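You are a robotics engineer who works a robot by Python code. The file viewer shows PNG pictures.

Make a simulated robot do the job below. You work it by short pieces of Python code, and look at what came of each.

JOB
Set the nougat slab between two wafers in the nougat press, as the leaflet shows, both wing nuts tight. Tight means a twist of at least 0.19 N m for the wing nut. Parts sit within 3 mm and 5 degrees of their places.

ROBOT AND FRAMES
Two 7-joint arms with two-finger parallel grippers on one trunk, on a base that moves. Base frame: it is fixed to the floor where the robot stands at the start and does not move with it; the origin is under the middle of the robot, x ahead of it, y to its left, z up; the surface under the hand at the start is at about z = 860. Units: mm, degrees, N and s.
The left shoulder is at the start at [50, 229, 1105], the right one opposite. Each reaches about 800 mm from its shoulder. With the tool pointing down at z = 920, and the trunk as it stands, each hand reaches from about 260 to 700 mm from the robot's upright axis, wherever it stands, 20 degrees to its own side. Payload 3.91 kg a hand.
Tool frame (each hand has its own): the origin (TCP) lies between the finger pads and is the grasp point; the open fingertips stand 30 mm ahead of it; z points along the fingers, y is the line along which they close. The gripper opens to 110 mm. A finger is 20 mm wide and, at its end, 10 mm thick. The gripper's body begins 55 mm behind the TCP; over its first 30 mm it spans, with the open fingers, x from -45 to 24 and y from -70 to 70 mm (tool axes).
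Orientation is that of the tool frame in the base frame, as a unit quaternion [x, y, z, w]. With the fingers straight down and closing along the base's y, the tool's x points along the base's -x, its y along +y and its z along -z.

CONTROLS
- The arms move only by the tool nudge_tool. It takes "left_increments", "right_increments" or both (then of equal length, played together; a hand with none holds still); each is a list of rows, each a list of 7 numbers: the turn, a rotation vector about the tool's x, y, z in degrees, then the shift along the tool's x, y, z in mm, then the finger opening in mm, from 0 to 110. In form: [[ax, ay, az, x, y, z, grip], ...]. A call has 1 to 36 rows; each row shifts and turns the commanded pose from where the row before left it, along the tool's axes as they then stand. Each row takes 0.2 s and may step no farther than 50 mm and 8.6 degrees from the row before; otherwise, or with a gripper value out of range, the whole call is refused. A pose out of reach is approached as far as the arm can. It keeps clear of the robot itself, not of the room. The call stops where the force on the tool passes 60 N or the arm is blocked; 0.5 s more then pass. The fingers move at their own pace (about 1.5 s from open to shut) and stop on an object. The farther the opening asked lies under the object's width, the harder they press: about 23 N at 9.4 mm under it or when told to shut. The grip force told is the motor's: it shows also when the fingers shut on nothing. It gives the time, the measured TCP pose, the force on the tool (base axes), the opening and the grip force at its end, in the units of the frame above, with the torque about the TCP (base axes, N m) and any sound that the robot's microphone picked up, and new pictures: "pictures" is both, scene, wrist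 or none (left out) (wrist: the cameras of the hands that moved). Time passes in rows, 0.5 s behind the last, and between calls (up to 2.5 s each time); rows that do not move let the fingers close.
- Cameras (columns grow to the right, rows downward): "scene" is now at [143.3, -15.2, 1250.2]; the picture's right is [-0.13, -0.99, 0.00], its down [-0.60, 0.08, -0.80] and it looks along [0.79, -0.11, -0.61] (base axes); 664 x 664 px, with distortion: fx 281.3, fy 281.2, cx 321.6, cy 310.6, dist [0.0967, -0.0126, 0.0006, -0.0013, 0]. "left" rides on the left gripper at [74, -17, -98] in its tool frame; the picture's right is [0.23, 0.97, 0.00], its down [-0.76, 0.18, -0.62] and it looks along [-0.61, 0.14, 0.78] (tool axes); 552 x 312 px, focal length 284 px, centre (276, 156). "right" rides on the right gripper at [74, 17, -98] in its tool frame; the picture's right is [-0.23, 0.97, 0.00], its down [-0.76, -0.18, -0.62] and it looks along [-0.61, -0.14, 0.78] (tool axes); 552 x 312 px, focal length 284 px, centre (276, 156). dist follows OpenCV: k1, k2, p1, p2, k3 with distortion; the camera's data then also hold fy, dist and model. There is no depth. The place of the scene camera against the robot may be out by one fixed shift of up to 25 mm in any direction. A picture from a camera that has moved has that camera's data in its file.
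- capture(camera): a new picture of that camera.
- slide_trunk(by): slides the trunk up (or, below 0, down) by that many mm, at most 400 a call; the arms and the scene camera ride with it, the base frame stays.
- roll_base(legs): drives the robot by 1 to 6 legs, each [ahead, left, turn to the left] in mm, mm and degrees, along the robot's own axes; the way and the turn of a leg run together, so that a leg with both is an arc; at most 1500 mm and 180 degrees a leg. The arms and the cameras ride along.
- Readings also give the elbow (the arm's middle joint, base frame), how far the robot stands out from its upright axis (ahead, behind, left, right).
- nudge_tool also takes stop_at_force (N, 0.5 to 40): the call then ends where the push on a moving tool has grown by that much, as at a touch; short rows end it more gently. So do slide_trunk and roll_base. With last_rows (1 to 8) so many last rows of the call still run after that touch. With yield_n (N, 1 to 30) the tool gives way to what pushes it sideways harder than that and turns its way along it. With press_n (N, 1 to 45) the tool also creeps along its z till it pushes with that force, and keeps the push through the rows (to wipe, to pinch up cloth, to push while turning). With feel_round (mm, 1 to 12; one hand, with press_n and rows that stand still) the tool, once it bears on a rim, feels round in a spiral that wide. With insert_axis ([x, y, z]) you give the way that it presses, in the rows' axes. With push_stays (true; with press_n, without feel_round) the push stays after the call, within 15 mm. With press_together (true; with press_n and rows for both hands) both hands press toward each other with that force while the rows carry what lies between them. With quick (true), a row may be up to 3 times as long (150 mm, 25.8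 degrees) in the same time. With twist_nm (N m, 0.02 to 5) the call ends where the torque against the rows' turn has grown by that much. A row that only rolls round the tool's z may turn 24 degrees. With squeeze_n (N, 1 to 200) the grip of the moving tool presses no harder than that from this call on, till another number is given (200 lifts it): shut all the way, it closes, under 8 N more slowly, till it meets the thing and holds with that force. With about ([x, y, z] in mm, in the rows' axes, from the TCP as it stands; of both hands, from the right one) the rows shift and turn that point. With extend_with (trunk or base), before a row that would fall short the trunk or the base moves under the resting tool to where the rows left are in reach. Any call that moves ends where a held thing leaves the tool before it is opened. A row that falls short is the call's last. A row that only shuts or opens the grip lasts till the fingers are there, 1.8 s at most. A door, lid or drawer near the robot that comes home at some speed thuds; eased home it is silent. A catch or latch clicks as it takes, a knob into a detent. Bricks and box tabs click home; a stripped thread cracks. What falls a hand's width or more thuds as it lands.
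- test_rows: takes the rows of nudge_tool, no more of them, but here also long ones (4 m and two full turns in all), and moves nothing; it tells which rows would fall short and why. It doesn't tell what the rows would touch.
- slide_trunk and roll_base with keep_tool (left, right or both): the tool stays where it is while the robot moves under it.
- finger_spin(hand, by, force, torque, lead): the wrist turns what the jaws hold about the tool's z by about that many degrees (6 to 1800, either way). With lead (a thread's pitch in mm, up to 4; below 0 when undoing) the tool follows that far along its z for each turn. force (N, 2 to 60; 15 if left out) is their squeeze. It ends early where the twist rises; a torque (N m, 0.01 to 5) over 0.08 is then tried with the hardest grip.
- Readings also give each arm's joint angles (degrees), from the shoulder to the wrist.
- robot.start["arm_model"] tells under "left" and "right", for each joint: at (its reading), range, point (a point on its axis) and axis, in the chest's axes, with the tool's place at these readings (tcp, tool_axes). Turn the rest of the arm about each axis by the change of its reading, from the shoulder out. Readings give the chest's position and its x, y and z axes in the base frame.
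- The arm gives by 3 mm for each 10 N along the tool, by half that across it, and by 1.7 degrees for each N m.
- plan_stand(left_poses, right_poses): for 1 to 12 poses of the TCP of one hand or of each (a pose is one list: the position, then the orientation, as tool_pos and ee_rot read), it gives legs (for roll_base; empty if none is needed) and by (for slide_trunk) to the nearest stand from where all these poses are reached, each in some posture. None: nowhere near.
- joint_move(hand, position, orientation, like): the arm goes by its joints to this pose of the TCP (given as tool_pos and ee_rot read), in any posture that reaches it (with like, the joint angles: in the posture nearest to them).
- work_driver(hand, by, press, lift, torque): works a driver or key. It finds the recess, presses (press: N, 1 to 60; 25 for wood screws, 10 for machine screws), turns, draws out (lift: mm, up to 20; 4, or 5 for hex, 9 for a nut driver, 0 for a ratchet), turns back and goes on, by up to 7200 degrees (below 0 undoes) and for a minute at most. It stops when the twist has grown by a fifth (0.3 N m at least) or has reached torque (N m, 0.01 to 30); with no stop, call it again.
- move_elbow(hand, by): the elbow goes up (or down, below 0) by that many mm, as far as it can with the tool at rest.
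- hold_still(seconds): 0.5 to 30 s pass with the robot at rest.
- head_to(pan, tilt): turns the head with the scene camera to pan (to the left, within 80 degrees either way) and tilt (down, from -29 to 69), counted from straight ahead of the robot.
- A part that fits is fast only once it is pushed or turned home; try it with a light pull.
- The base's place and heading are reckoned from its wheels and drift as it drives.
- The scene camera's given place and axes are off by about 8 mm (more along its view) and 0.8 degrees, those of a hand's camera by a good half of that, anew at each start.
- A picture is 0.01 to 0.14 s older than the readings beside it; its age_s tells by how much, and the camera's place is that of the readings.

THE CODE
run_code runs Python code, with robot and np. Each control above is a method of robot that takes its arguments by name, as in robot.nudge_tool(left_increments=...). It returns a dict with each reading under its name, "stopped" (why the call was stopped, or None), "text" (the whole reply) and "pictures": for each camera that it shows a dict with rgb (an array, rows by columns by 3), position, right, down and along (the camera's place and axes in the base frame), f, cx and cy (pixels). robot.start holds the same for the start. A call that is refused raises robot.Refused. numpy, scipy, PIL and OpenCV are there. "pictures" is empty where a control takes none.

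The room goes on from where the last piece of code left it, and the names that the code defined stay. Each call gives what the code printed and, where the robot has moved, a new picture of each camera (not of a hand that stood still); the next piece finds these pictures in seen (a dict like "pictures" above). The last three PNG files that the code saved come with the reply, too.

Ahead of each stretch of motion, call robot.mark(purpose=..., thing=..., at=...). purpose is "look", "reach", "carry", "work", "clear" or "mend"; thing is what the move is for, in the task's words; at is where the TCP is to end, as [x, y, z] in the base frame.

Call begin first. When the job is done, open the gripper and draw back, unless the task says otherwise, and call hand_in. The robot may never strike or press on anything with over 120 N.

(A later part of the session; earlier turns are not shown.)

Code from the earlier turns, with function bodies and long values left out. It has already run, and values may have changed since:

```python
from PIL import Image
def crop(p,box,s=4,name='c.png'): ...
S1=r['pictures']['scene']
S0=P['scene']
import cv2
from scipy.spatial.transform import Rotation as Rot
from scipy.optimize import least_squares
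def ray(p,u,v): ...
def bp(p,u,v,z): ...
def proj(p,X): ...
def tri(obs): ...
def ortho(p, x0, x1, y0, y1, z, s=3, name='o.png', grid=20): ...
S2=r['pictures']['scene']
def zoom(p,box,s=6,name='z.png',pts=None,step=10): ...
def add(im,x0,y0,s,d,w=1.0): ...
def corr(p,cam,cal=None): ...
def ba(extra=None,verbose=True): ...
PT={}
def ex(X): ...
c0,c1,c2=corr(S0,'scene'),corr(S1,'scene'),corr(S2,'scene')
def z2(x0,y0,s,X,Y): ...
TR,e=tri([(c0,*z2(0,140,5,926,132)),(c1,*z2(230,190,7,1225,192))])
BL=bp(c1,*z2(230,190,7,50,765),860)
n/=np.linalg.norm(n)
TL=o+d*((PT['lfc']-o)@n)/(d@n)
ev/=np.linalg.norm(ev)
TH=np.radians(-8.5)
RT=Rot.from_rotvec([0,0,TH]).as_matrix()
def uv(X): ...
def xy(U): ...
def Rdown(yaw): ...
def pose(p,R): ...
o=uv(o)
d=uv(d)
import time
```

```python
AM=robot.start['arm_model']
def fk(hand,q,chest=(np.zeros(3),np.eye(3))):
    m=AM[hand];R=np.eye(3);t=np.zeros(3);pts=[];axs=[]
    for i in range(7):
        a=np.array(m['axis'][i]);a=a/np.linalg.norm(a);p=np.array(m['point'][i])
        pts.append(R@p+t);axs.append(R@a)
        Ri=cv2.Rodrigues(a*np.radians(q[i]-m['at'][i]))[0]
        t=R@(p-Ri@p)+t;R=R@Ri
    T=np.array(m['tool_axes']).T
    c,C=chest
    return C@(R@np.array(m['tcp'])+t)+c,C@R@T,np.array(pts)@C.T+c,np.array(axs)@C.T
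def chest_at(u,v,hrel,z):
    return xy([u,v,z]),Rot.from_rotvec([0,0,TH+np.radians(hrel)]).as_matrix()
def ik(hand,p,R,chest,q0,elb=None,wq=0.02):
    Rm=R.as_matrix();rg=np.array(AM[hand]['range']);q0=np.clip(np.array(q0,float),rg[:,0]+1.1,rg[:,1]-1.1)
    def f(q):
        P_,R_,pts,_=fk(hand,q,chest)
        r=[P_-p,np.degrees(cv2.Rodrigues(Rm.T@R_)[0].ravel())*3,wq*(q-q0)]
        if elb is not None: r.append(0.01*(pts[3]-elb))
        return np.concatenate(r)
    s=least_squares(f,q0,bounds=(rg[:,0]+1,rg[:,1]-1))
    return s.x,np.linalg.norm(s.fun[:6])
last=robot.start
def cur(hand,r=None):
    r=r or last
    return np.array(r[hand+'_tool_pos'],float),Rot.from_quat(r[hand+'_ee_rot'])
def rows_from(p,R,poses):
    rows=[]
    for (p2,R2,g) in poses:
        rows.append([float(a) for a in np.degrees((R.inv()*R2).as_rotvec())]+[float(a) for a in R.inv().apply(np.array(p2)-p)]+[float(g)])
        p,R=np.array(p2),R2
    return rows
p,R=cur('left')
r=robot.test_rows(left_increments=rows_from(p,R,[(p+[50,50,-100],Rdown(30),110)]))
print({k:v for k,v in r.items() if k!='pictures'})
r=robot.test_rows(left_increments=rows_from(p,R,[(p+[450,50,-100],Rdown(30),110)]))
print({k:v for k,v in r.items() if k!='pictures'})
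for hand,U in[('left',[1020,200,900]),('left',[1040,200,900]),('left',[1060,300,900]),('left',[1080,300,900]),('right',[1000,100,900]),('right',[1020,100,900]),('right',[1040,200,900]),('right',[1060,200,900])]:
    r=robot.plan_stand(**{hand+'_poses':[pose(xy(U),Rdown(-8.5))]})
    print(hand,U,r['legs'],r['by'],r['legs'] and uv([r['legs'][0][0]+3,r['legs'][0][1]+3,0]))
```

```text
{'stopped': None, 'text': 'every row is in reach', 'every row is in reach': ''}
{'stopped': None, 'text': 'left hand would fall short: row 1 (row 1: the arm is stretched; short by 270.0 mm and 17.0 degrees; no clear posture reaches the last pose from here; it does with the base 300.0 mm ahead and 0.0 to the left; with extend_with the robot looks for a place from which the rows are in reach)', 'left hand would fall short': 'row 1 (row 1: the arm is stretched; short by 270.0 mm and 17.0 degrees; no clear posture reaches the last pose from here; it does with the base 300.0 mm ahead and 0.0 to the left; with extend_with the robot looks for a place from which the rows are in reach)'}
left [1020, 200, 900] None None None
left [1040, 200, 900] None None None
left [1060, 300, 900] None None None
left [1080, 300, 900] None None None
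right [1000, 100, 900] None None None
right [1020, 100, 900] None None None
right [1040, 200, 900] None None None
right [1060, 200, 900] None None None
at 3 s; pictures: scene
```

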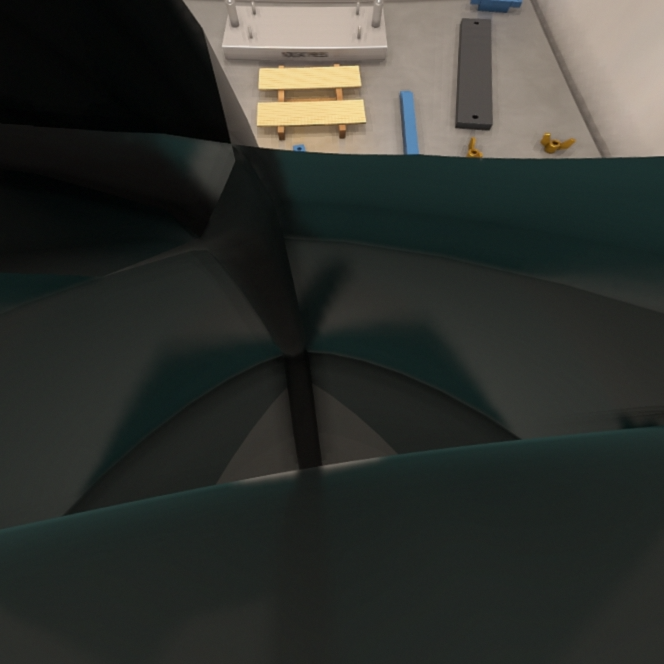

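```python
RTR=Rot.from_matrix(RT)
def Rt(yaw,tx=0,ty=0): # table-frame yaw; then turn about the tool's x, y
    return RTR*Rdown(yaw)*Rot.from_rotvec(np.radians([tx,0,0]))*Rot.from_rotvec(np.radians([0,ty,0]))
LF0=PT['lfc'].copy();LFa=BL-LF0;LFb=np.array([748,155,1124.])-LF0
def d_leaf(X):
    X=np.atleast_2d(X)-LF0
    a=np.clip(X@LFa/(LFa@LFa),0,1);b=np.clip(X@LFb/(LFb@LFb),0,1)
    return np.linalg.norm(X-a[:,None]*LFa-b[:,None]*LFb,axis=1)
def spheres(hand,q,chest):
    P_,R_,pts,_=fk(hand,q,chest)
    S=[];sh,el,wr=pts[1],pts[3],pts[5]
    for t in np.linspace(0,1,7): S.append((*(sh+(el-sh)*t),62))
    for t in np.linspace(0.15,1,8): S.append((*(el+(wr-el)*t),52))
    S.append((*(P_+R_@[0,0,-140]),45))
    for x in(-45,24):
        for y in(-70,0,70):
            for z in(-55,-115): S.append((*(P_+R_@[x,y,z]),0))
    S.append((*(P_+R_@[74,-17 if hand=='left' else 17,-98]),25))
    return np.array(S)
def clear(hand,q,chest):
    S=spheres(hand,q,chest);U=S[:,:3]@RT;r=S[:,3]
    return dict(leaf=(d_leaf(S[:,:3])-r).min().round(),back=(960-U[:,0]-r).min().round(),rw=(U[:,1]+410-r).min().round(),lw=(775-U[:,1]-r).min().round(),tab=(U[:,2]-860-r).min().round())
def tip(U,R,h=0): # TCP for the fingertip centre at table point U
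    return xy(U)-R.apply([0,0,30])
def ev(hand,name,p,R,ch,q0,elb=None):
    q,e=ik(hand,p,R,ch,q0,elb,wq=0.002 if elb is not None else 0.02)
    print(f'{name:10s} err {e:5.1f}',q.round(),'elb',uv(fk(hand,q,ch)[2][3]).round(),{k:int(v) for k,v in clear(hand,q,ch).items()})
    return q
qL=np.array(last['left_joint angles']);qR=np.array(last['right_joint angles'])
for st in[(220,180,-30,1280),(220,220,-35,1280),(220,220,-35,1220)]:
    ch=chest_at(*st);print(st,uv(fk('left',qL,ch)[2][1]))
    sh=fk('left',qL,ch)[2][1]
    for nm,U,R in[('lb1',[556,-123,862],Rt(0)),('lb1',[556,-123,862],Rt(180)),('near',[789,49,881],Rt(90)),('far',[865,49,881],Rt(90)),('lb2',[895,461,862],Rt(97)),('lb2 t',[895,440,862],Rt(97,8)),('lb2 up',[880,440,1000],Rt(97)),('sb1',[478,41,862],Rt(13)),('sbL',[827,149,881],Rt(0)),('nougat',[495,263,863],Rt(75))]:
        ev('left',nm,tip(U,R),R,ch,[90,30,-60,70,-40,80,-100 if nm!='x' else 0],sh+[150,100,400])
```

```text
(220, 180, -30, 1280) [ 377.8   353.32 1280.  ]
lb1        err   0.1 [  94.  -22. -145.   61.  -51.   46.  -85.] elb [ 560.  102. 1282.] {'leaf': 211, 'back': 338, 'rw': 217, 'lw': 360, 'tab': 87}
lb1        err   0.1 [  94.  -22. -145.   61.  -51.   46.   95.] elb [ 560.  102. 1282.] {'leaf': 211, 'back': 305, 'rw': 217, 'lw': 360, 'tab': 87}
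near       err   0.1 [  96.   12. -146.   63.  -51.   47.  -28.] elb [ 669.  245. 1295.] {'leaf': 83, 'back': 101, 'rw': 360, 'lw': 360, 'tab': 106}
far        err   0.2 [  84.    6. -146.   28.  -39.   61.  -49.] elb [ 654.  218. 1232.] {'leaf': 65, 'back': 25, 'rw': 360, 'lw': 360, 'tab': 106}
lb2        err   0.1 [  91.   57. -146.   53.  -49.   50.  -73.] elb [ 659.  485. 1267.] {'leaf': 11, 'back': -7, 'rw': 701, 'lw': 228, 'tab': 87}
lb2 t      err   0.0 [  96.   61. -146.   66.  -66.   40.  -57.] elb [ 650.  503. 1280.] {'leaf': 5, 'back': 5, 'rw': 701, 'lw': 210, 'tab': 76}
lb2 up     err   0.0 [ 120.   69. -146.   73.  -71.   68.  -58.] elb [ 619.  543. 1328.] {'leaf': 69, 'back': 8, 'rw': 701, 'lw': 170, 'tab': 225}
sb1        err   0.0 [ 106.  -13. -146.  110.  -94.   29.  -19.] elb [ 590.  136. 1345.] {'leaf': 185, 'back': 308, 'rw': 377, 'lw': 360, 'tab': 87}
sbL        err   0.1 [  98.   27. -146.   69.  -57.   46. -125.] elb [ 686.  324. 1301.] {'leaf': 38, 'back': 81, 'rw': 489, 'lw': 360, 'tab': 106}
nougat     err   0.1 [  87.   47. -146.  140. -142.   59.   35.] elb [ 677.  433. 1252.] {'leaf': 39, 'back': 221, 'rw': 572, 'lw': 280, 'tab': 88}
(220, 220, -35, 1280) [ 392.31  378.91 1280.  ]
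lb1        err   0.1 [  91.  -22. -146.   53.  -47.   49.  -87.] elb [ 553.  113. 1269.] {'leaf': 201, 'back': 345, 'rw': 217, 'lw': 334, 'tab': 87}
lb1        err  98.2 [  98.  -12. -146.   89. -137.   22. -171.] elb [ 597.  147. 1308.] {'leaf': 187, 'back': 301, 'rw': 270, 'lw': 334, 'tab': 49}
near       err   0.1 [  95.   13. -146.   61.  -50.   48.  -25.] elb [ 676.  252. 1292.] {'leaf': 79, 'back': 101, 'rw': 360, 'lw': 334, 'tab': 106}
far        err   0.2 [  83.    7. -146.   26.  -38.   62.  -47.] elb [ 659.  227. 1228.] {'leaf': 57, 'back': 25, 'rw': 360, 'lw': 334, 'tab': 106}
lb2        err   0.0 [  94.   63. -146.   61.  -56.   48.  -65.] elb [ 671.  516. 1275.] {'leaf': 17, 'back': -7, 'rw': 727, 'lw': 197, 'tab': 87}
lb2 t      err   0.0 [  98.   66. -146.   72.  -74.   40.  -48.] elb [ 664.  530. 1283.] {'leaf': 9, 'back': 5, 'rw': 727, 'lw': 183, 'tab': 76}
lb2 up     err   0.0 [ 125.   76. -146.   79.  -77.   70.  -51.] elb [ 630.  576. 1317.] {'leaf': 69, 'back': 8, 'rw': 727, 'lw': 137, 'tab': 225}
sb1        err   0.0 [ 105.  -13. -146.  106.  -87.   29.  -23.] elb [ 586.  144. 1343.] {'leaf': 185, 'back': 312, 'rw': 377, 'lw': 334, 'tab': 87}
sbL        err   0.1 [  98.   28. -146.   70.  -58.   46. -121.] elb [ 699.  333. 1302.] {'leaf': 40, 'back': 81, 'rw': 489, 'lw': 334, 'tab': 106}
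nougat     err   0.1 [  88.   40. -146.  139. -140.   58.   45.] elb [ 701.  398. 1255.] {'leaf': 39, 'back': 197, 'rw': 572, 'lw': 315, 'tab': 88}
(220, 220, -35, 1220) [ 392.31  378.91 1220.  ]
lb1        err   0.1 [ 103.  -22. -146.   61.  -39.   49.  -88.] elb [ 550.  115. 1266.] {'leaf': 195, 'back': 348, 'rw': 217, 'lw': 334, 'tab': 87}
lb1        err  97.0 [ 111.  -14. -146.   96. -130.   19. -171.] elb [ 577.  145. 1309.] {'leaf': 192, 'back': 321, 'rw': 270, 'lw': 334, 'tab': 44}
near       err   0.1 [ 104.   15. -146.   68.  -49.   52.  -24.] elb [ 675.  265. 1277.] {'leaf': 67, 'back': 101, 'rw': 360, 'lw': 334, 'tab': 106}
far        err   0.1 [  94.   11. -146.   39.  -40.   63.  -42.] elb [ 672.  243. 1226.] {'leaf': 46, 'back': 25, 'rw': 360, 'lw': 334, 'tab': 106}
lb2        err   0.0 [ 108.   70. -146.   68.  -67.   57.  -60.] elb [ 654.  546. 1240.] {'leaf': -2, 'back': -7, 'rw': 727, 'lw': 167, 'tab': 87}
lb2 t      err   0.0 [ 111.   73. -146.   79.  -82.   51.  -45.] elb [ 643.  561. 1241.] {'leaf': -14, 'back': 5, 'rw': 727, 'lw': 152, 'tab': 76}
lb2 up     err   0.0 [ 135.   77. -146.   81.  -79.   80.  -50.] elb [ 620.  585. 1266.] {'leaf': 67, 'back': 8, 'rw': 727, 'lw': 128, 'tab': 225}
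sb1        err   0.0 [ 119.  -15. -145.  112.  -70.   25.  -33.] elb [ 556.  150. 1351.] {'leaf': 185, 'back': 342, 'rw': 377, 'lw': 334, 'tab': 87}
sbL        err   0.0 [ 107.   31. -146.   76.  -58.   51. -119.] elb [ 695.  350. 1282.] {'leaf': 29, 'back': 81, 'rw': 489, 'lw': 334, 'tab': 106}
nougat     err  18.9 [ 102.   39. -146.  143. -122.   55.   38.] elb [ 701.  391. 1255.] {'leaf': 24, 'back': 197, 'rw': 559, 'lw': 322, 'tab': 74}
at 3 s; pictures: none, as the robot has not moved
```

```python
ch0=(np.array(last['chest position']),np.array(last['chest axes']).T)
def overlay(c,hands,name,s=2):
    im=np.array(Image.fromarray(c['rgb']).resize((664*s,664*s),Image.BICUBIC))
    for hand,q,ch in hands:
        for x,y,z,r in spheres(hand,q,ch):
            X=np.array([x,y,z]);d=X-c['position']
            if d@c['along']<40: continue
            if r==0:
                a=proj(c,X)[0];cv2.circle(im,(int(a[0]*s),int(a[1]*s)),3,(255,255,0),-1);continue
            n=d/np.linalg.norm(d);e1=np.cross(n,[0,0,1]);e1/=np.linalg.norm(e1);e2=np.cross(n,e1)
            t=np.linspace(0,6.283,40);rr=r/np.sqrt(max(1-r*r/(d@d),.05));C=X+rr*(np.outer(np.cos(t),e1)+np.outer(np.sin(t),e2))
            if ((C-c['position'])@c['along']/np.linalg.norm(C-c['position'],axis=1)).min()<0.42: continue
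            cv2.polylines(im,[(proj(c,C)*s).astype(np.int32)],True,(255,0,0),1)
    Image.fromarray(im).save(name)
overlay(c1,[('left',qL,ch0)],'a.png')
def best(hand,p,R,ch,seeds,key=lambda c:min(c['leaf'],40)):
    sh=fk(hand,seeds[0],ch)[2][1];out=[]
    for q0 in seeds:
        for d in([0,0,400],[0,300,200],[0,-300,200],[0,-300,0]):
            q,e=ik(hand,p,R,ch,q0,(sh+p)/2+d,wq=0.002)
            if e<1: out.append((clear(hand,q,ch)['leaf'],q))
    return max(out,key=lambda a:a[0]) if out else None
for st in[(220,220,-45,1280),(220,300,-45,1280),(220,220,-60,1280),(220,300,-60,1280),(220,380,-45,1280)]:
    ch=chest_at(*st)
    for R in(Rt(97,5),Rt(97,5,15),Rt(97,5,-15)):
        b=best('left',tip([895,450,862],R),R,ch,[[96,61,-140,66,-66,40,-57]])
        print(st,uv(R.apply([0,0,-1])),b and (b[0],b[1].round()))
for st in[(225,160,30,1105),(225,200,30,1105),(225,250,30,1105),(225,250,30,1200),(225,200,45,1105)]:
    ch=chest_at(*st)
    for R in(Rt(277,-5,30),Rt(277,-5,40)):
        b=best('right',tip([900,420,866],R),R,ch,[[70,30,60,40,0,80,-90],[70,30,-60,40,0,80,-90]])
        print(st,uv(R.apply([0,0,-1])),b and (b[0],b[1].round(),clear('right',b[1],ch)))
```

```text
(220, 220, -45, 1280) [-0.09 -0.01  1.  ] (np.float64(7.0), array([ 103.,   86., -146.,   74.,  -79.,   46.,  -53.]))
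(220, 220, -45, 1280) [-0.12  0.25  0.96] (np.float64(-5.0), array([ -1.,  91., -44.,  70., -52.,  39., -79.]))
(220, 220, -45, 1280) [-0.05 -0.27  0.96] (np.float64(20.0), array([  99.,   76., -146.,   74.,  -89.,   54.,  -37.]))
(220, 300, -45, 1280) [-0.09 -0.01  1.  ] (np.float64(18.0), array([ 101.,   76., -146.,   78.,  -80.,   44.,  -40.]))
(220, 300, -45, 1280) [-0.12  0.25  0.96] (np.float64(1.0), array([ 101.,   83., -146.,   77.,  -61.,   35.,  -63.]))
(220, 300, -45, 1280) [-0.05 -0.27  0.96] (np.float64(29.0), array([  98.,   66., -146.,   74.,  -85.,   54.,  -29.]))
(220, 220, -60, 1280) [-0.09 -0.01  1.  ] (np.float64(56.0), array([ -65.,  118.,  -46.,   77.,   52.,   30., -138.]))
(220, 220, -60, 1280) [-0.12  0.25  0.96] (np.float64(42.0), array([ -65.,  110.,  -48.,   71.,   63.,   46., -152.]))
(220, 220, -60, 1280) [-0.05 -0.27  0.96] (np.float64(64.0), array([-65., 121., -38.,  79.,   3.,  20., -90.]))
(220, 300, -60, 1280) [-0.09 -0.01  1.  ] (np.float64(57.0), array([ -65.,  126.,  -40.,   83.,   48.,   24., -128.]))
(220, 300, -60, 1280) [-0.12  0.25  0.96] (np.float64(46.0), array([ -65.,  119.,  -43.,   80.,   68.,   39., -151.]))
(220, 300, -60, 1280) [-0.05 -0.27  0.96] (np.float64(63.0), array([-65., 127., -30.,  82., -18.,  21., -63.]))
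(220, 380, -45, 1280) [-0.09 -0.01  1.  ] (np.float64(27.0), array([  99.,   64., -146.,   77.,  -76.,   43.,  -31.]))
(220, 380, -45, 1280) [-0.12  0.25  0.96] (np.float64(11.0), array([ 100.,   72., -146.,   79.,  -63.,   31.,  -49.]))
(220, 380, -45, 1280) [-0.05 -0.27  0.96] (np.float64(34.0), array([  95.,   53., -146.,   70.,  -78.,   55.,  -24.]))
(225, 160, 30, 1105) [-0.01 -0.51  0.86] (np.float64(39.0), array([ 82.,   7., -70.,  19., -87.,  69., -62.]), {'leaf': np.float64(39.0), 'back': np.float64(-15.0), 'rw': np.float64(335.0), 'lw': np.float64(330.0), 'tab': np.float64(51.0)})
(225, 160, 30, 1105) [ 0.01 -0.65  0.76] (np.float64(80.0), array([ 78.,  15., -70.,  30., -78.,  63., -64.]), {'leaf': np.float64(80.0), 'back': np.float64(-18.0), 'rw': np.float64(335.0), 'lw': np.float64(355.0), 'tab': np.float64(36.0)})
(225, 200, 30, 1105) [-0.01 -0.51  0.86] (np.float64(61.0), array([ 78.,  19., -69.,  39., -89.,  69., -54.]), {'leaf': np.float64(61.0), 'back': np.float64(-15.0), 'rw': np.float64(375.0), 'lw': np.float64(329.0), 'tab': np.float64(51.0)})
(225, 200, 30, 1105) [ 0.01 -0.65  0.76] (np.float64(90.0), array([ 75.,  24., -69.,  43., -79.,  63., -60.]), {'leaf': np.float64(90.0), 'back': np.float64(-18.0), 'rw': np.float64(375.0), 'lw': np.float64(355.0), 'tab': np.float64(36.0)})
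(225, 250, 30, 1105) [-0.01 -0.51  0.86] (np.float64(69.0), array([ 75.,  30., -67.,  52., -90.,  71., -52.]), {'leaf': np.float64(69.0), 'back': np.float64(-15.0), 'rw': np.float64(425.0), 'lw': np.float64(329.0), 'tab': np.float64(51.0)})
(225, 250, 30, 1105) [ 0.01 -0.65  0.76] (np.float64(93.0), array([ 73.,  34., -67.,  54., -79.,  64., -58.]), {'leaf': np.float64(93.0), 'back': np.float64(-18.0), 'rw': np.float64(419.0), 'lw': np.float64(355.0), 'tab': np.float64(36.0)})
(225, 250, 30, 1200) [-0.01 -0.51  0.86] (np.float64(45.0), array([ 67.,  25., -66.,  43., -91.,  63., -60.]), {'leaf': np.float64(45.0), 'back': np.float64(-15.0), 'rw': np.float64(425.0), 'lw': np.float64(329.0), 'tab': np.float64(51.0)})
(225, 250, 30, 1200) [ 0.01 -0.65  0.76] (np.float64(69.0), array([ 65.,  28., -66.,  43., -78.,  58., -69.]), {'leaf': np.float64(69.0), 'back': np.float64(-18.0), 'rw': np.float64(425.0), 'lw': np.float64(355.0), 'tab': np.float64(36.0)})
(225, 200, 45, 1105) [-0.01 -0.51  0.86] (np.float64(92.0), array([ 67.,  48., -59.,  67., -94.,  70., -42.]), {'leaf': np.float64(92.0), 'back': np.float64(-15.0), 'rw': np.float64(412.0), 'lw': np.float64(329.0), 'tab': np.float64(51.0)})
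(225, 200, 45, 1105) [ 0.01 -0.65  0.76] (np.float64(115.0), array([ 62.,  52., -56.,  68., -85.,  62., -48.]), {'leaf': np.float64(115.0), 'back': np.float64(-18.0), 'rw': np.float64(388.0), 'lw': np.float64(355.0), 'tab': np.float64(36.0)})
at 3 s; pictures: a.png
```

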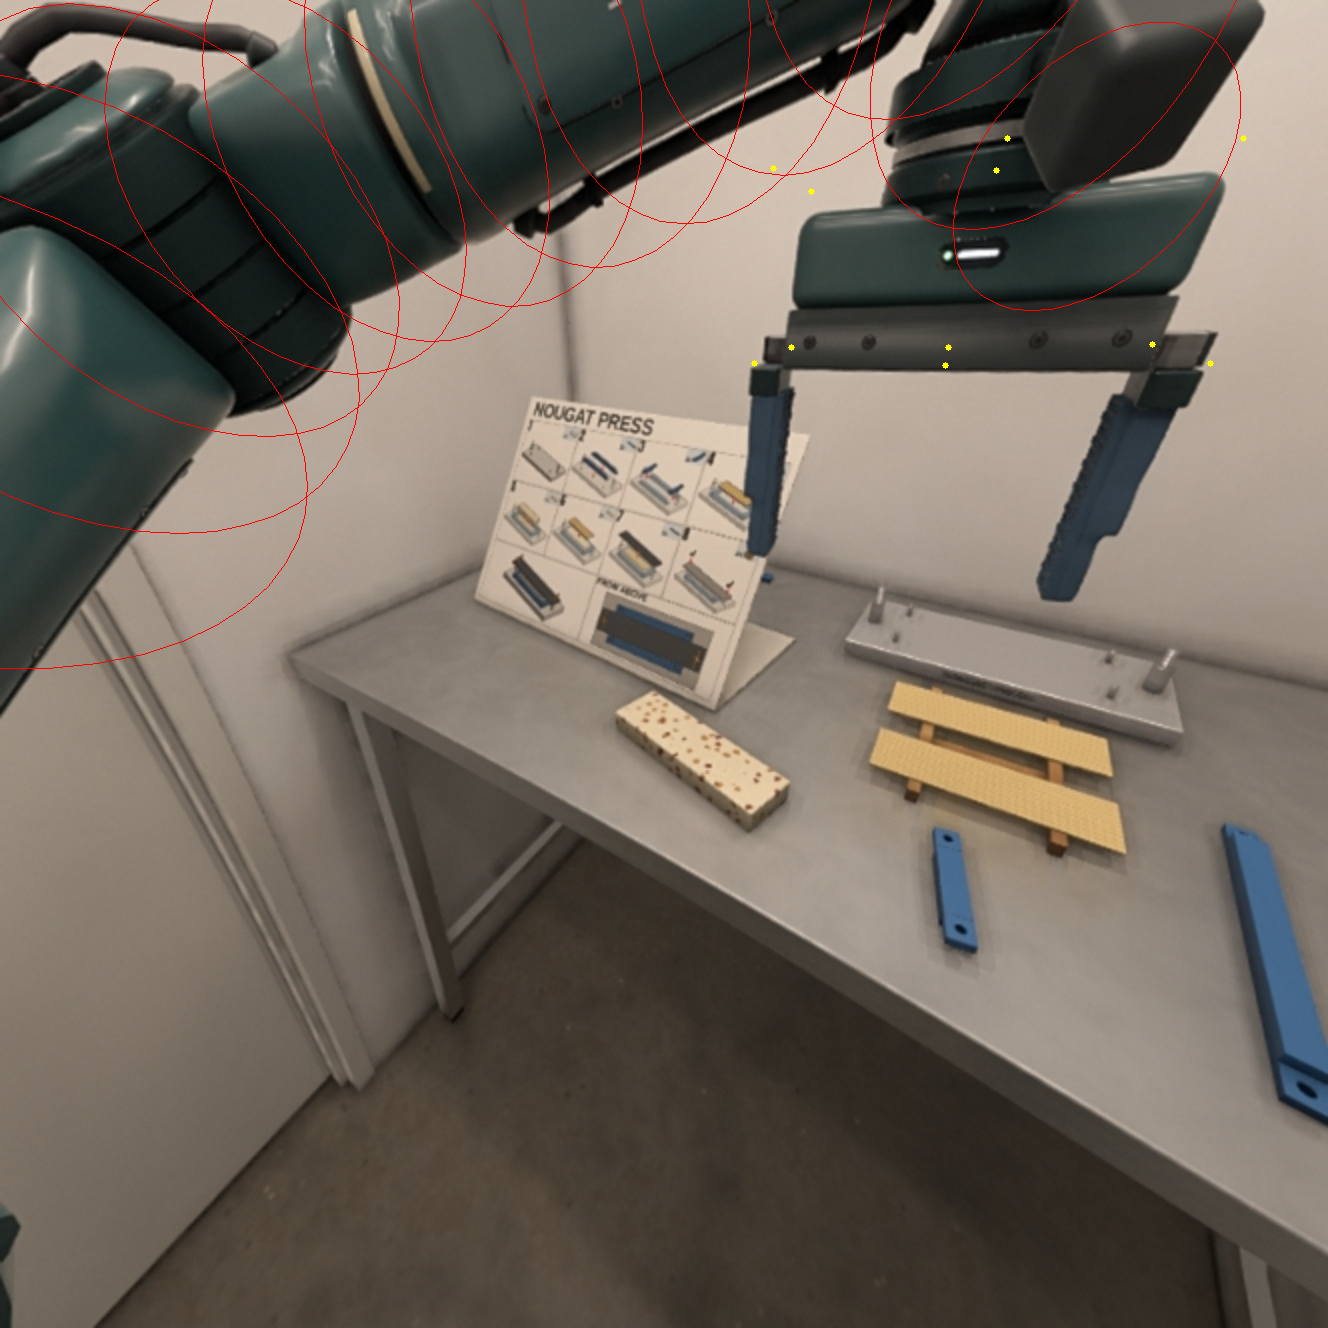

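```python
def spheres(hand,q,chest):
    P_,R_,pts,_=fk(hand,q,chest)
    S=[];sh,el,wr=pts[1],pts[3],pts[5]
    for t in np.linspace(0,1,7): S.append((*(sh+(el-sh)*t),60))
    for t in np.linspace(0.15,1,8): S.append((*(el+(wr-el)*t),48))
    S.append((*(P_+R_@[0,0,-140]),42))
    for x in(-45,24):
        for y in(-61,0,61):
            for z in(-55,-105): S.append((*(P_+R_@[x,y,z]),0))
    for y in(-50,50):
        for z in(25,-15):S.append((*(P_+R_@[0,y,z]),10))
    S.append((*(P_+R_@[80,-17 if hand=='left' else 17,-108]),25))
    return np.array(S)
for st in[(222,200,45,1190),(222,220,45,1190),(222,200,50,1190)]:
    ch=chest_at(*st);sh=fk('right',qR,ch)[2][1];print(st,uv(sh))
    q0=[67,48,-59,67,-94,70,-42]
    for nm,U,R in[('look',[810,130,1010],Rt(270,0,10)),('lb2 25',[872,455,867],Rt(277,0,25)),('lb2 30',[872,455,867],Rt(277,0,30)),('lb2 30 o',[875,430,867],Rt(277,0,30)),('lb2 up',[865,440,960],Rt(277,0,30)),('far',[865,49,886],Rt(270,0,30)),('lb1',[556,-123,862],Rt(360)),('lb1',[556,-123,862],Rt(180)),('near',[789,49,881],Rt(270))]:
        p=tip(U,R)
        ev('right',nm,p,R,ch,q0)
for st in[(222,200,15,1190),(222,200,15,1250),(222,170,15,1190)]:
    ch=chest_at(*st);sh=fk('right',qR,ch)[2][1];print(st,uv(sh),'left hand',uv(fk('left',qL,ch)[0]))
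    q0=[60,48,-59,90,-60,70,-42]
    for nm,U,R in[('lb1',[556,-123,862],Rt(360)),('sb1',[478,41,862],Rt(373)),('sb1',[478,41,862],Rt(193)),('sbL',[827,149,881],Rt(360)),('sbL',[827,149,881],Rt(180)),('sb2',[918,-327,868],Rt(163,0,30)),('sbR',[827,-51,888],Rt(270,0,30)),('w1',[599,33,870],Rt(272)),('nougat',[495,263,866],Rt(255)),('lid',[721,-257,862],Rt(350)),('nut1',[509,-219,862],Rt(270)),('nut2',[521,-338,862],Rt(240)),('stL',[827,182,930],Rt(270)),('stR',[827,-83,930],Rt(270))]:
        ev('right',nm,tip(U,R),R,ch,q0)
```

```text
: 622, 'tab': -3}
lb1        err   0.0 [  11.  133. -108.  133.  -51.   -2.   -6.] elb [ 558. -108. 1382.] {'leaf': 280, 'back': 299, 'rw': 226, 'lw': 622, 'tab': -3}
near       err   0.0 [ 55. 104. -79. 110. -90.  66. -38.] elb [ 604. -154. 1225.] {'leaf': 163, 'back': 110, 'rw': 196, 'lw': 621, 'tab': 16}
(222, 200, 50, 1190) [ 429.56   91.1  1190.  ]
look       err   0.0 [ 68. 105. -66. 110. -78.  82. -34.] elb [ 627. -147. 1222.] {'leaf': 115, 'back': 89, 'rw': 203, 'lw': 565, 'tab': 145}
lb2 25     err   0.0 [ 61.  47. -61.  62. -95.  67. -39.] elb [ 723.  109. 1090.] {'leaf': 50, 'back': 16, 'rw': 441, 'lw': 279, 'tab': 2}
lb2 30     err   0.0 [ 59.  49. -60.  64. -91.  63. -42.] elb [ 722.   95. 1085.] {'leaf': 62, 'back': 14, 'rw': 441, 'lw': 293, 'tab': 1}
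lb2 30 o   err   0.0 [ 56.  53. -58.  67. -90.  62. -43.] elb [ 722.   72. 1087.] {'leaf': 75, 'back': 11, 'rw': 422, 'lw': 318, 'tab': 1}
lb2 up     err   0.0 [ 64.  55. -56.  74. -91.  72. -34.] elb [ 731.   71. 1117.] {'leaf': 60, 'back': 21, 'rw': 421, 'lw': 308, 'tab': 94}
far        err   0.0 [  74.  108. -101.   86.  -49.   55.  -82.] elb [ 613. -159. 1207.] {'leaf': 257, 'back': 34, 'rw': 191, 'lw': 624, 'tab': 20}
lb1        err   0.0 [  23.  136. -119.  135. -146.    3.  -94.] elb [ 545. -124. 1382.] {'leaf': 274, 'back': 355, 'rw': 226, 'lw': 624, 'tab': -3}
lb1        err   0.0 [  16.  134. -116.  135.  -50.   -5.   -8.] elb [ 569. -109. 1382.] {'leaf': 274, 'back': 299, 'rw': 226, 'lw': 624, 'tab': -3}
near       err   0.0 [ 56. 109. -83. 112. -89.  63. -36.] elb [ 615. -154. 1239.] {'leaf': 163, 'back': 110, 'rw': 196, 'lw': 621, 'tab': 16}
(222, 200, 15, 1190) [ 329.57   -8.26 1190.  ] left hand [ 608.63  356.42 1253.77]
lb1        err   0.0 [  43.  103.  -75.  134. -105.   61. -129.] elb [ 377. -312. 1233.] {'leaf': 336, 'back': 356, 'rw': 38, 'lw': 723, 'tab': -3}
sb1        err  30.0 [  67.   66.  -99.  143. -113.   82.  -99.] elb [ 527. -240. 1131.] {'leaf': 172, 'back': 373, 'rw': 110, 'lw': 655, 'tab': -14}
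sb1        err  30.0 [  51.   66.  -82.  143. -115.   88.   79.] elb [ 510. -245. 1101.] {'leaf': 185, 'back': 346, 'rw': 105, 'lw': 659, 'tab': -14}
sbL        err   0.0 [  79.   31.  -87.   68.  -98.   83. -128.] elb [ 629.  -74. 1138.] {'leaf': 103, 'back': 85, 'rw': 276, 'lw': 565, 'tab': 16}
sbL        err   0.0 [  75.   30.  -80.   68. -103.   87.   52.] elb [ 626.  -73. 1122.] {'leaf': 113, 'back': 28, 'rw': 277, 'lw': 565, 'tab': 16}
sb2        err   0.0 [  60.   66.  -69.   46. -101.   48.   14.] elb [ 525. -241. 1126.] {'leaf': 402, 'back': 20, 'rw': 26, 'lw': 723, 'tab': 2}
sbR        err   0.0 [ 59.  62. -63.  67. -73.  76. -78.] elb [ 536. -228. 1115.] {'leaf': 323, 'back': 72, 'rw': 122, 'lw': 723, 'tab': 22}
w1         err   0.0 [  53.   69.  -72.  131. -110.   86.  -16.] elb [ 508. -252. 1117.] {'leaf': 136, 'back': 298, 'rw': 98, 'lw': 636, 'tab': 5}
nougat     err   0.0 [  61.   18.  -86.  121. -116.   99.   40.] elb [ 605.  -14. 1046.] {'leaf': 30, 'back': 295, 'rw': 336, 'lw': 414, 'tab': 1}
lid        err   0.0 [  51.   87.  -69.   85.  -90.   72. -158.] elb [ 438. -299. 1175.] {'leaf': 403, 'back': 184, 'rw': 51, 'lw': 723, 'tab': -3}
nut1       err   0.0 [ 46. 120. -89. 129. -98.  47. -63.] elb [ 305. -302. 1287.] {'leaf': 401, 'back': 390, 'rw': 48, 'lw': 723, 'tab': -3}
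nut2       err   0.0 [ 49. 121. -93. 107. -78.  47. -64.] elb [ 299. -303. 1282.] {'leaf': 403, 'back': 359, 'rw': 3, 'lw': 723, 'tab': -3}
stL        err   0.0 [ 83.  26. -85.  66. -97.  89. -36.] elb [ 636.  -50. 1156.] {'leaf': 92, 'back': 72, 'rw': 300, 'lw': 488, 'tab': 65}
stR        err   0.0 [ 74.  60. -73.  76. -98.  91. -60.] elb [ 557. -216. 1149.] {'leaf': 276, 'back': 72, 'rw': 134, 'lw': 723, 'tab': 65}
(222, 200, 15, 1250) [ 329.57   -8.26 1250.  ] left hand [ 608.63  356.42 1313.77]
lb1        err   0.0 [  37.   96.  -80.  128. -115.   55. -125.] elb [ 405. -309. 1263.] {'leaf': 336, 'back': 356, 'rw': 41, 'lw': 723, 'tab': -3}
sb1        err   1.7 [  47.   67.  -95.  143. -135.   79.  -96.] elb [ 500. -249. 1154.] {'leaf': 190, 'back': 400, 'rw': 101, 'lw': 664, 'tab': -4}
sb1        err   1.7 [  22.   65.  -68.  143. -137.   86.   76.] elb [ 461. -256. 1117.] {'leaf': 204, 'back': 374, 'rw': 94, 'lw': 669, 'tab': -4}
sbL        err   0.0 [  74.   28.  -90.   62.  -99.   77. -130.] elb [ 625.  -63. 1173.] {'leaf': 103, 'back': 85, 'rw': 287, 'lw': 565, 'tab': 16}
sbL        err   0.0 [  70.   28.  -82.   62. -105.   81.   49.] elb [ 620.  -63. 1155.] {'leaf': 113, 'back': 28, 'rw': 287, 'lw': 565, 'tab': 16}
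sb2        err   0.0 [ 57.  59. -74.  35. -93.  40.   8.] elb [ 541. -218. 1161.] {'leaf': 413, 'back': 20, 'rw': 26, 'lw': 723, 'tab': 2}
sbR        err   0.0 [ 54.  58. -64.  60. -73.  71. -84.] elb [ 540. -215. 1152.] {'leaf': 323, 'back': 72, 'rw': 135, 'lw': 723, 'tab': 22}
w1         err   0.0 [  47.   66.  -76.  125. -119.   79.  -17.] elb [ 506. -246. 1155.] {'leaf': 136, 'back': 298, 'rw': 104, 'lw': 636, 'tab': 5}
nougat     err   0.0 [  52.   19.  -88.  116. -127.   96.   34.] elb [ 580.  -25. 1066.] {'leaf': 30, 'back': 320, 'rw': 325, 'lw': 414, 'tab': 1}
lid        err   0.0 [  47.   83.  -73.   80.  -91.   64. -159.] elb [ 453. -291. 1215.] {'leaf': 425, 'back': 184, 'rw': 59, 'lw': 723, 'tab': -3}
nut1       err   0.0 [  40.  111.  -93.  124. -108.   39.  -54.] elb [ 349. -310. 1319.] {'leaf': 401, 'back': 390, 'rw': 40, 'lw': 723, 'tab': -3}
nut2       err   0.0 [ 42. 112. -97. 102. -78.  36. -63.] elb [ 341. -310. 1321.] {'leaf': 425, 'back': 359, 'rw': 3, 'lw': 723, 'tab': -3}
stL        err   0.0 [ 78.  25. -87.  63. -99.  83. -37.] elb [ 632.  -44. 1189.] {'leaf': 92, 'back': 72, 'rw': 306, 'lw': 488, 'tab': 65}
stR        err   0.0 [ 69.  59. -76.  73. -99.  83. -61.] elb [ 558. -211. 1190.] {'leaf': 276, 'back': 72, 'rw': 139, 'lw': 723, 'tab': 65}
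(222, 170, 15, 1190) [ 329.57  -38.26 1190.  ] left hand [ 608.63  326.42 1253.77]
lb1        err   0.0 [  43.   99.  -74.  136. -108.   65. -122.] elb [ 396. -341. 1213.] {'leaf': 336, 'back': 356, 'rw': 9, 'lw': 753, 'tab': -3}
sb1        err  22.8 [  69.   57. -101.  143. -114.   84.  -90.] elb [ 559. -236. 1122.] {'leaf': 174, 'back': 341, 'rw': 114, 'lw': 653, 'tab': -12}
sb1        err  22.8 [  50.   57.  -80.  143. -117.   94.   85.] elb [ 532. -244. 1074.] {'leaf': 187, 'back': 354, 'rw': 106, 'lw': 658, 'tab': -12}
sbL        err   0.0 [  80.   26.  -88.   64.  -97.   83. -127.] elb [ 633.  -78. 1139.] {'leaf': 103, 'back': 85, 'rw': 272, 'lw': 565, 'tab': 16}
sbL        err   0.0 [  76.   26.  -82.   64. -102.   86.   53.] elb [ 631.  -78. 1124.] {'leaf': 113, 'back': 28, 'rw': 272, 'lw': 565, 'tab': 16}
sb2        err   0.0 [  58.   67.  -67.   54. -107.   49.   22.] elb [ 520. -275. 1124.] {'leaf': 422, 'back': 20, 'rw': 26, 'lw': 753, 'tab': 2}
sbR        err   0.0 [ 59.  60. -63.  69. -75.  75. -74.] elb [ 542. -251. 1112.] {'leaf': 323, 'back': 72, 'rw': 99, 'lw': 753, 'tab': 22}
w1         err   0.0 [  56.   62.  -74.  130. -111.   89.  -12.] elb [ 530. -259. 1104.] {'leaf': 136, 'back': 298, 'rw': 91, 'lw': 636, 'tab': 5}
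nougat     err   0.0 [  63.   13.  -87.  116. -115.   98.   41.] elb [ 607.  -14. 1053.] {'leaf': 30, 'back': 293, 'rw': 312, 'lw': 414, 'tab': 1}
lid        err   0.0 [  51.   86.  -69.   90.  -92.   73. -152.] elb [ 443. -327. 1172.] {'leaf': 422, 'back': 184, 'rw': 23, 'lw': 753, 'tab': -3}
nut1       err   0.0 [  46.  118.  -88.  134. -103.   50.  -54.] elb [ 314. -335. 1280.] {'leaf': 401, 'back': 390, 'rw': 15, 'lw': 753, 'tab': -3}
nut2       err   0.0 [ 47. 121. -91. 113. -83.  47. -56.] elb [ 300. -332. 1286.] {'leaf': 422, 'back': 359, 'rw': 3, 'lw': 753, 'tab': -3}
stL        err   0.0 [ 84.  21. -86.  61. -96.  89. -35.] elb [ 638.  -52. 1159.] {'leaf': 92, 'back': 72, 'rw': 298, 'lw': 488, 'tab': 65}
stR        err   0.0 [ 75.  57. -74.  77. -98.  91. -56.] elb [ 567. -234. 1148.] {'leaf': 276, 'back': 72, 'rw': 116, 'lw': 753, 'tab': 65}
at 3 s; pictures: none, as the robot has not moved
```

```python
res=set()
for u in(900,940,970,990,1005):
    for v in(0,100,200,300,400):
        r=robot.plan_stand(right_poses=[pose(xy([u,v,900]),Rt(270))])
        if r['legs']:
            l=np.array(r['legs']).sum(0);U=uv([l[0]+3,l[1]+3,0]);res.add((round(U[0]),round(U[1]),l[2]+8.6,r['by']))
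for a in sorted(res):print(a)
```

```text
(162, -49, np.float64(68.6), 0.0)
(181, 333, np.float64(68.6), 0.0)
(192, 259, np.float64(68.6), 0.0)
(225, 37, np.float64(98.6), -200.0)
at 3 s; pictures: scene
```

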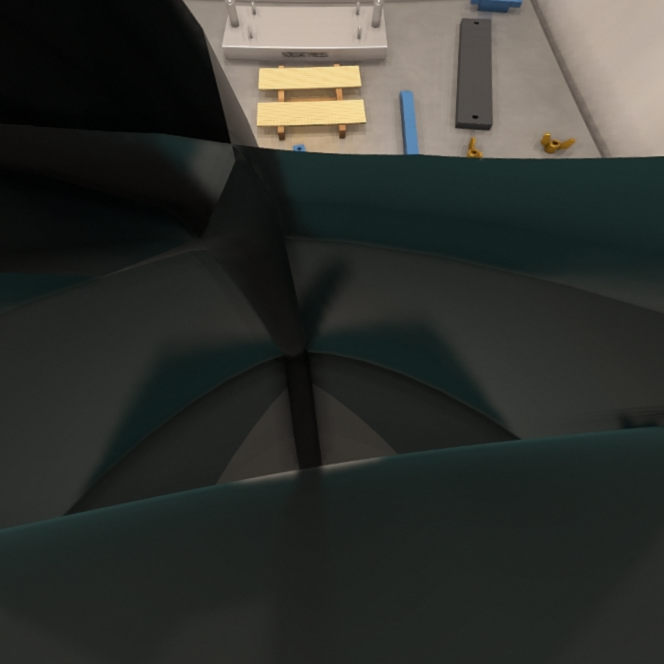

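```python
robot.mark(purpose="look", thing="nougat press and trunk clearance", at=[423.3,-392.7,1169.2])
r=robot.head_to(pan=-45,tilt=40);last=r
S3=r['pictures']['scene'];c3=corr(S3,'scene')
print(c3['position'],[ (px,bp(c3,px,660,860).round()) for px in(200,320,440)])
```

```text
[ 103.92  -79.61 1228.85] [(200, array([182., -19., 860.])), (320, array([115., -85., 860.])), (440, array([  49., -152.,  860.]))]
at 4 s; pictures: scene
```

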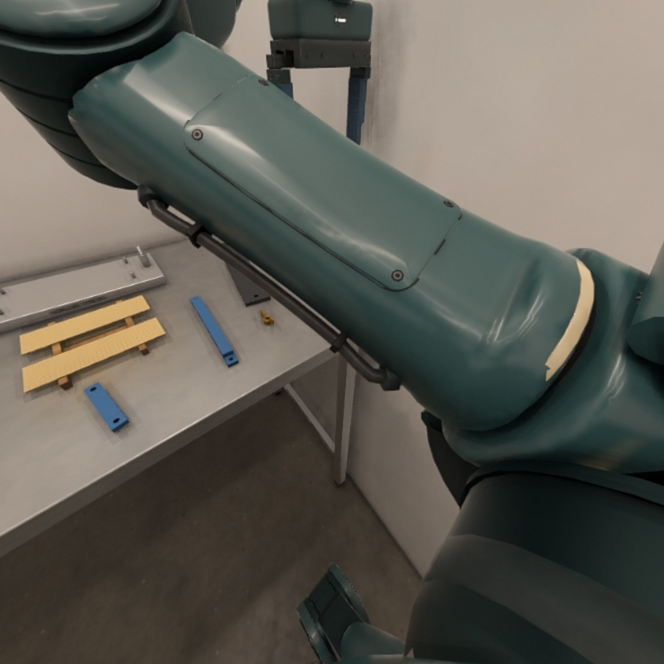

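```python
def show(r,hand='right'):
    p,R=cur(hand,r)
    print('stopped:',r['stopped'],'| t',r['time'],'| tcp uv',uv(p),'tip',uv(p+R.apply([0,0,30])),'open',r[hand+'_opening'],'grip',r[hand+'_finger_force'],'F',r[hand+'_wrist_force'],'T',r[hand+'_torque'])
    print('  q',r[hand+'_joint angles'],'elbow uv',uv(r[hand+'_elbow']).round(),'chest',uv(r['chest position']).round())
    known={'time','trunk travel left (down, up)','robot x, y, heading','stands out','chest position','chest axes','head pan, tilt'}
    for l in r['text'].split('\n'):
        k=l.split(':')[0]
        if k not in known and not k.startswith(('left_','right_')): print('  >>',l)
def chest(r=None):
    r=r or last
    return np.array(r['chest position']),np.array(r['chest axes']).T
robot.mark(purpose="reach", thing="long frame bar behind the leaflet", at=[float(a) for a in xy([790,215,1254])])
r=robot.slide_trunk(by=85);last=r;show(r)
T=xy([215,210,0])
r=robot.roll_base(legs=[[float(T[0]-3.3),float(T[1]-3.0),0],[0,0,36.4]]);last=r;show(r)
print(r['robot x, y, heading'],r['stands out'])
S4=r['pictures']['scene']
```

```text
stopped: None | t 5.8 | tcp uv [ 477.77 -326.26 1253.1 ] tip [ 477.76 -326.21 1223.1 ] open 109.9 grip 0.0 F [0.9, 1.1, 0.0] T [0.03, 0.01, 0.01]
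  q [112.8, -19.7, 73.6, 83.9, 69.2, 115.0, 108.0] elbow uv [ 341.  -93. 1311.] chest [  -0.   -1. 1189.]
stopped: None | t 9.8 | tcp uv [ 786.69  223.64 1254.2 ] tip [ 786.69  223.64 1224.2 ] open 109.9 grip 0.0 F [-0.3, -0.4, 0.0] T [-0.03, 0.0, -0.01]
  q [112.9, -19.7, 73.5, 83.7, 69.1, 115.1, 108.0] elbow uv [ 541.  332. 1310.] chest [ 209.  211. 1189.]
[235.0, 176.6, 35.5] [469.0, 295.0, 376.0, 463.0]
at 10 s; pictures: scene, right, left
```

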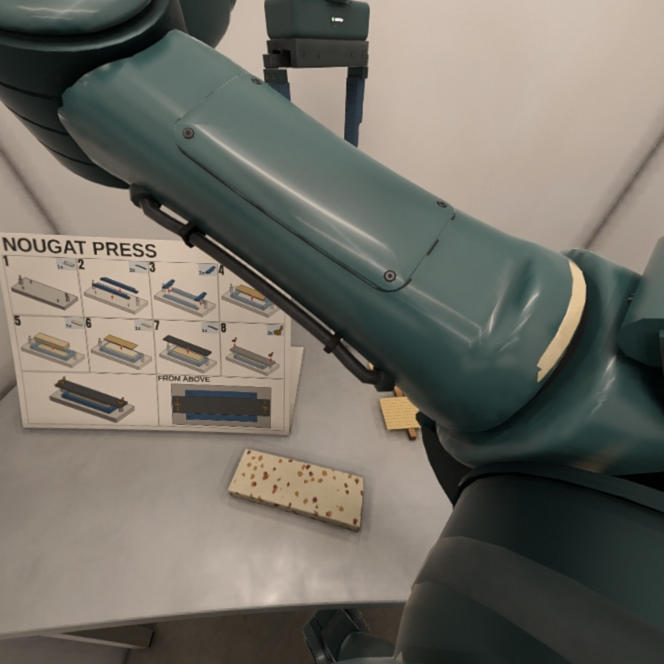

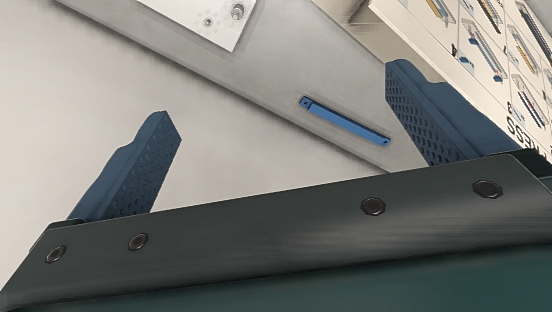

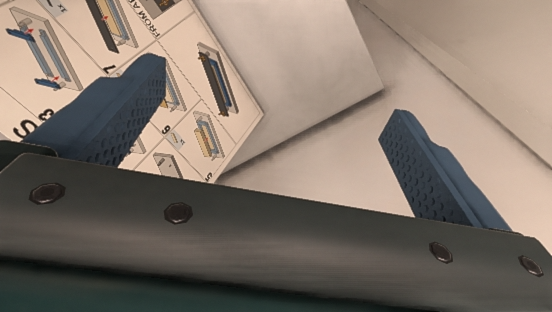

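```python
def orthoT(p,u0,u1,v0,v1,z,s=3,name='o.png',grid=20,pts=None):
    q=dict(p)
    for k in('position','right','down','along'): q[k]=RT.T@np.array(p[k])
    im=ortho(q,u0,u1,v0,v1,z,s,None,grid)
    if pts is not None:
        for a in pts: cv2.drawMarker(im,(int(round((v1-a[1])*s)),int(round((u1-a[0])*s))),(255,0,255),cv2.MARKER_CROSS,11,1)
    if name: Image.fromarray(im).save(name)
    return im
R1=seen['right'];L1=seen['left'];S4=seen['scene']
orthoT(corr(R1,'right'),740,1020,100,640,867,s=2.6,name='a.png')
zoom(R1,(130,0,420,180),5,'b.png')
crop(S4,(0,225,310,440),5,'c.png')
```

```text
at 10 s; pictures: a.png, b.png, c.png
```

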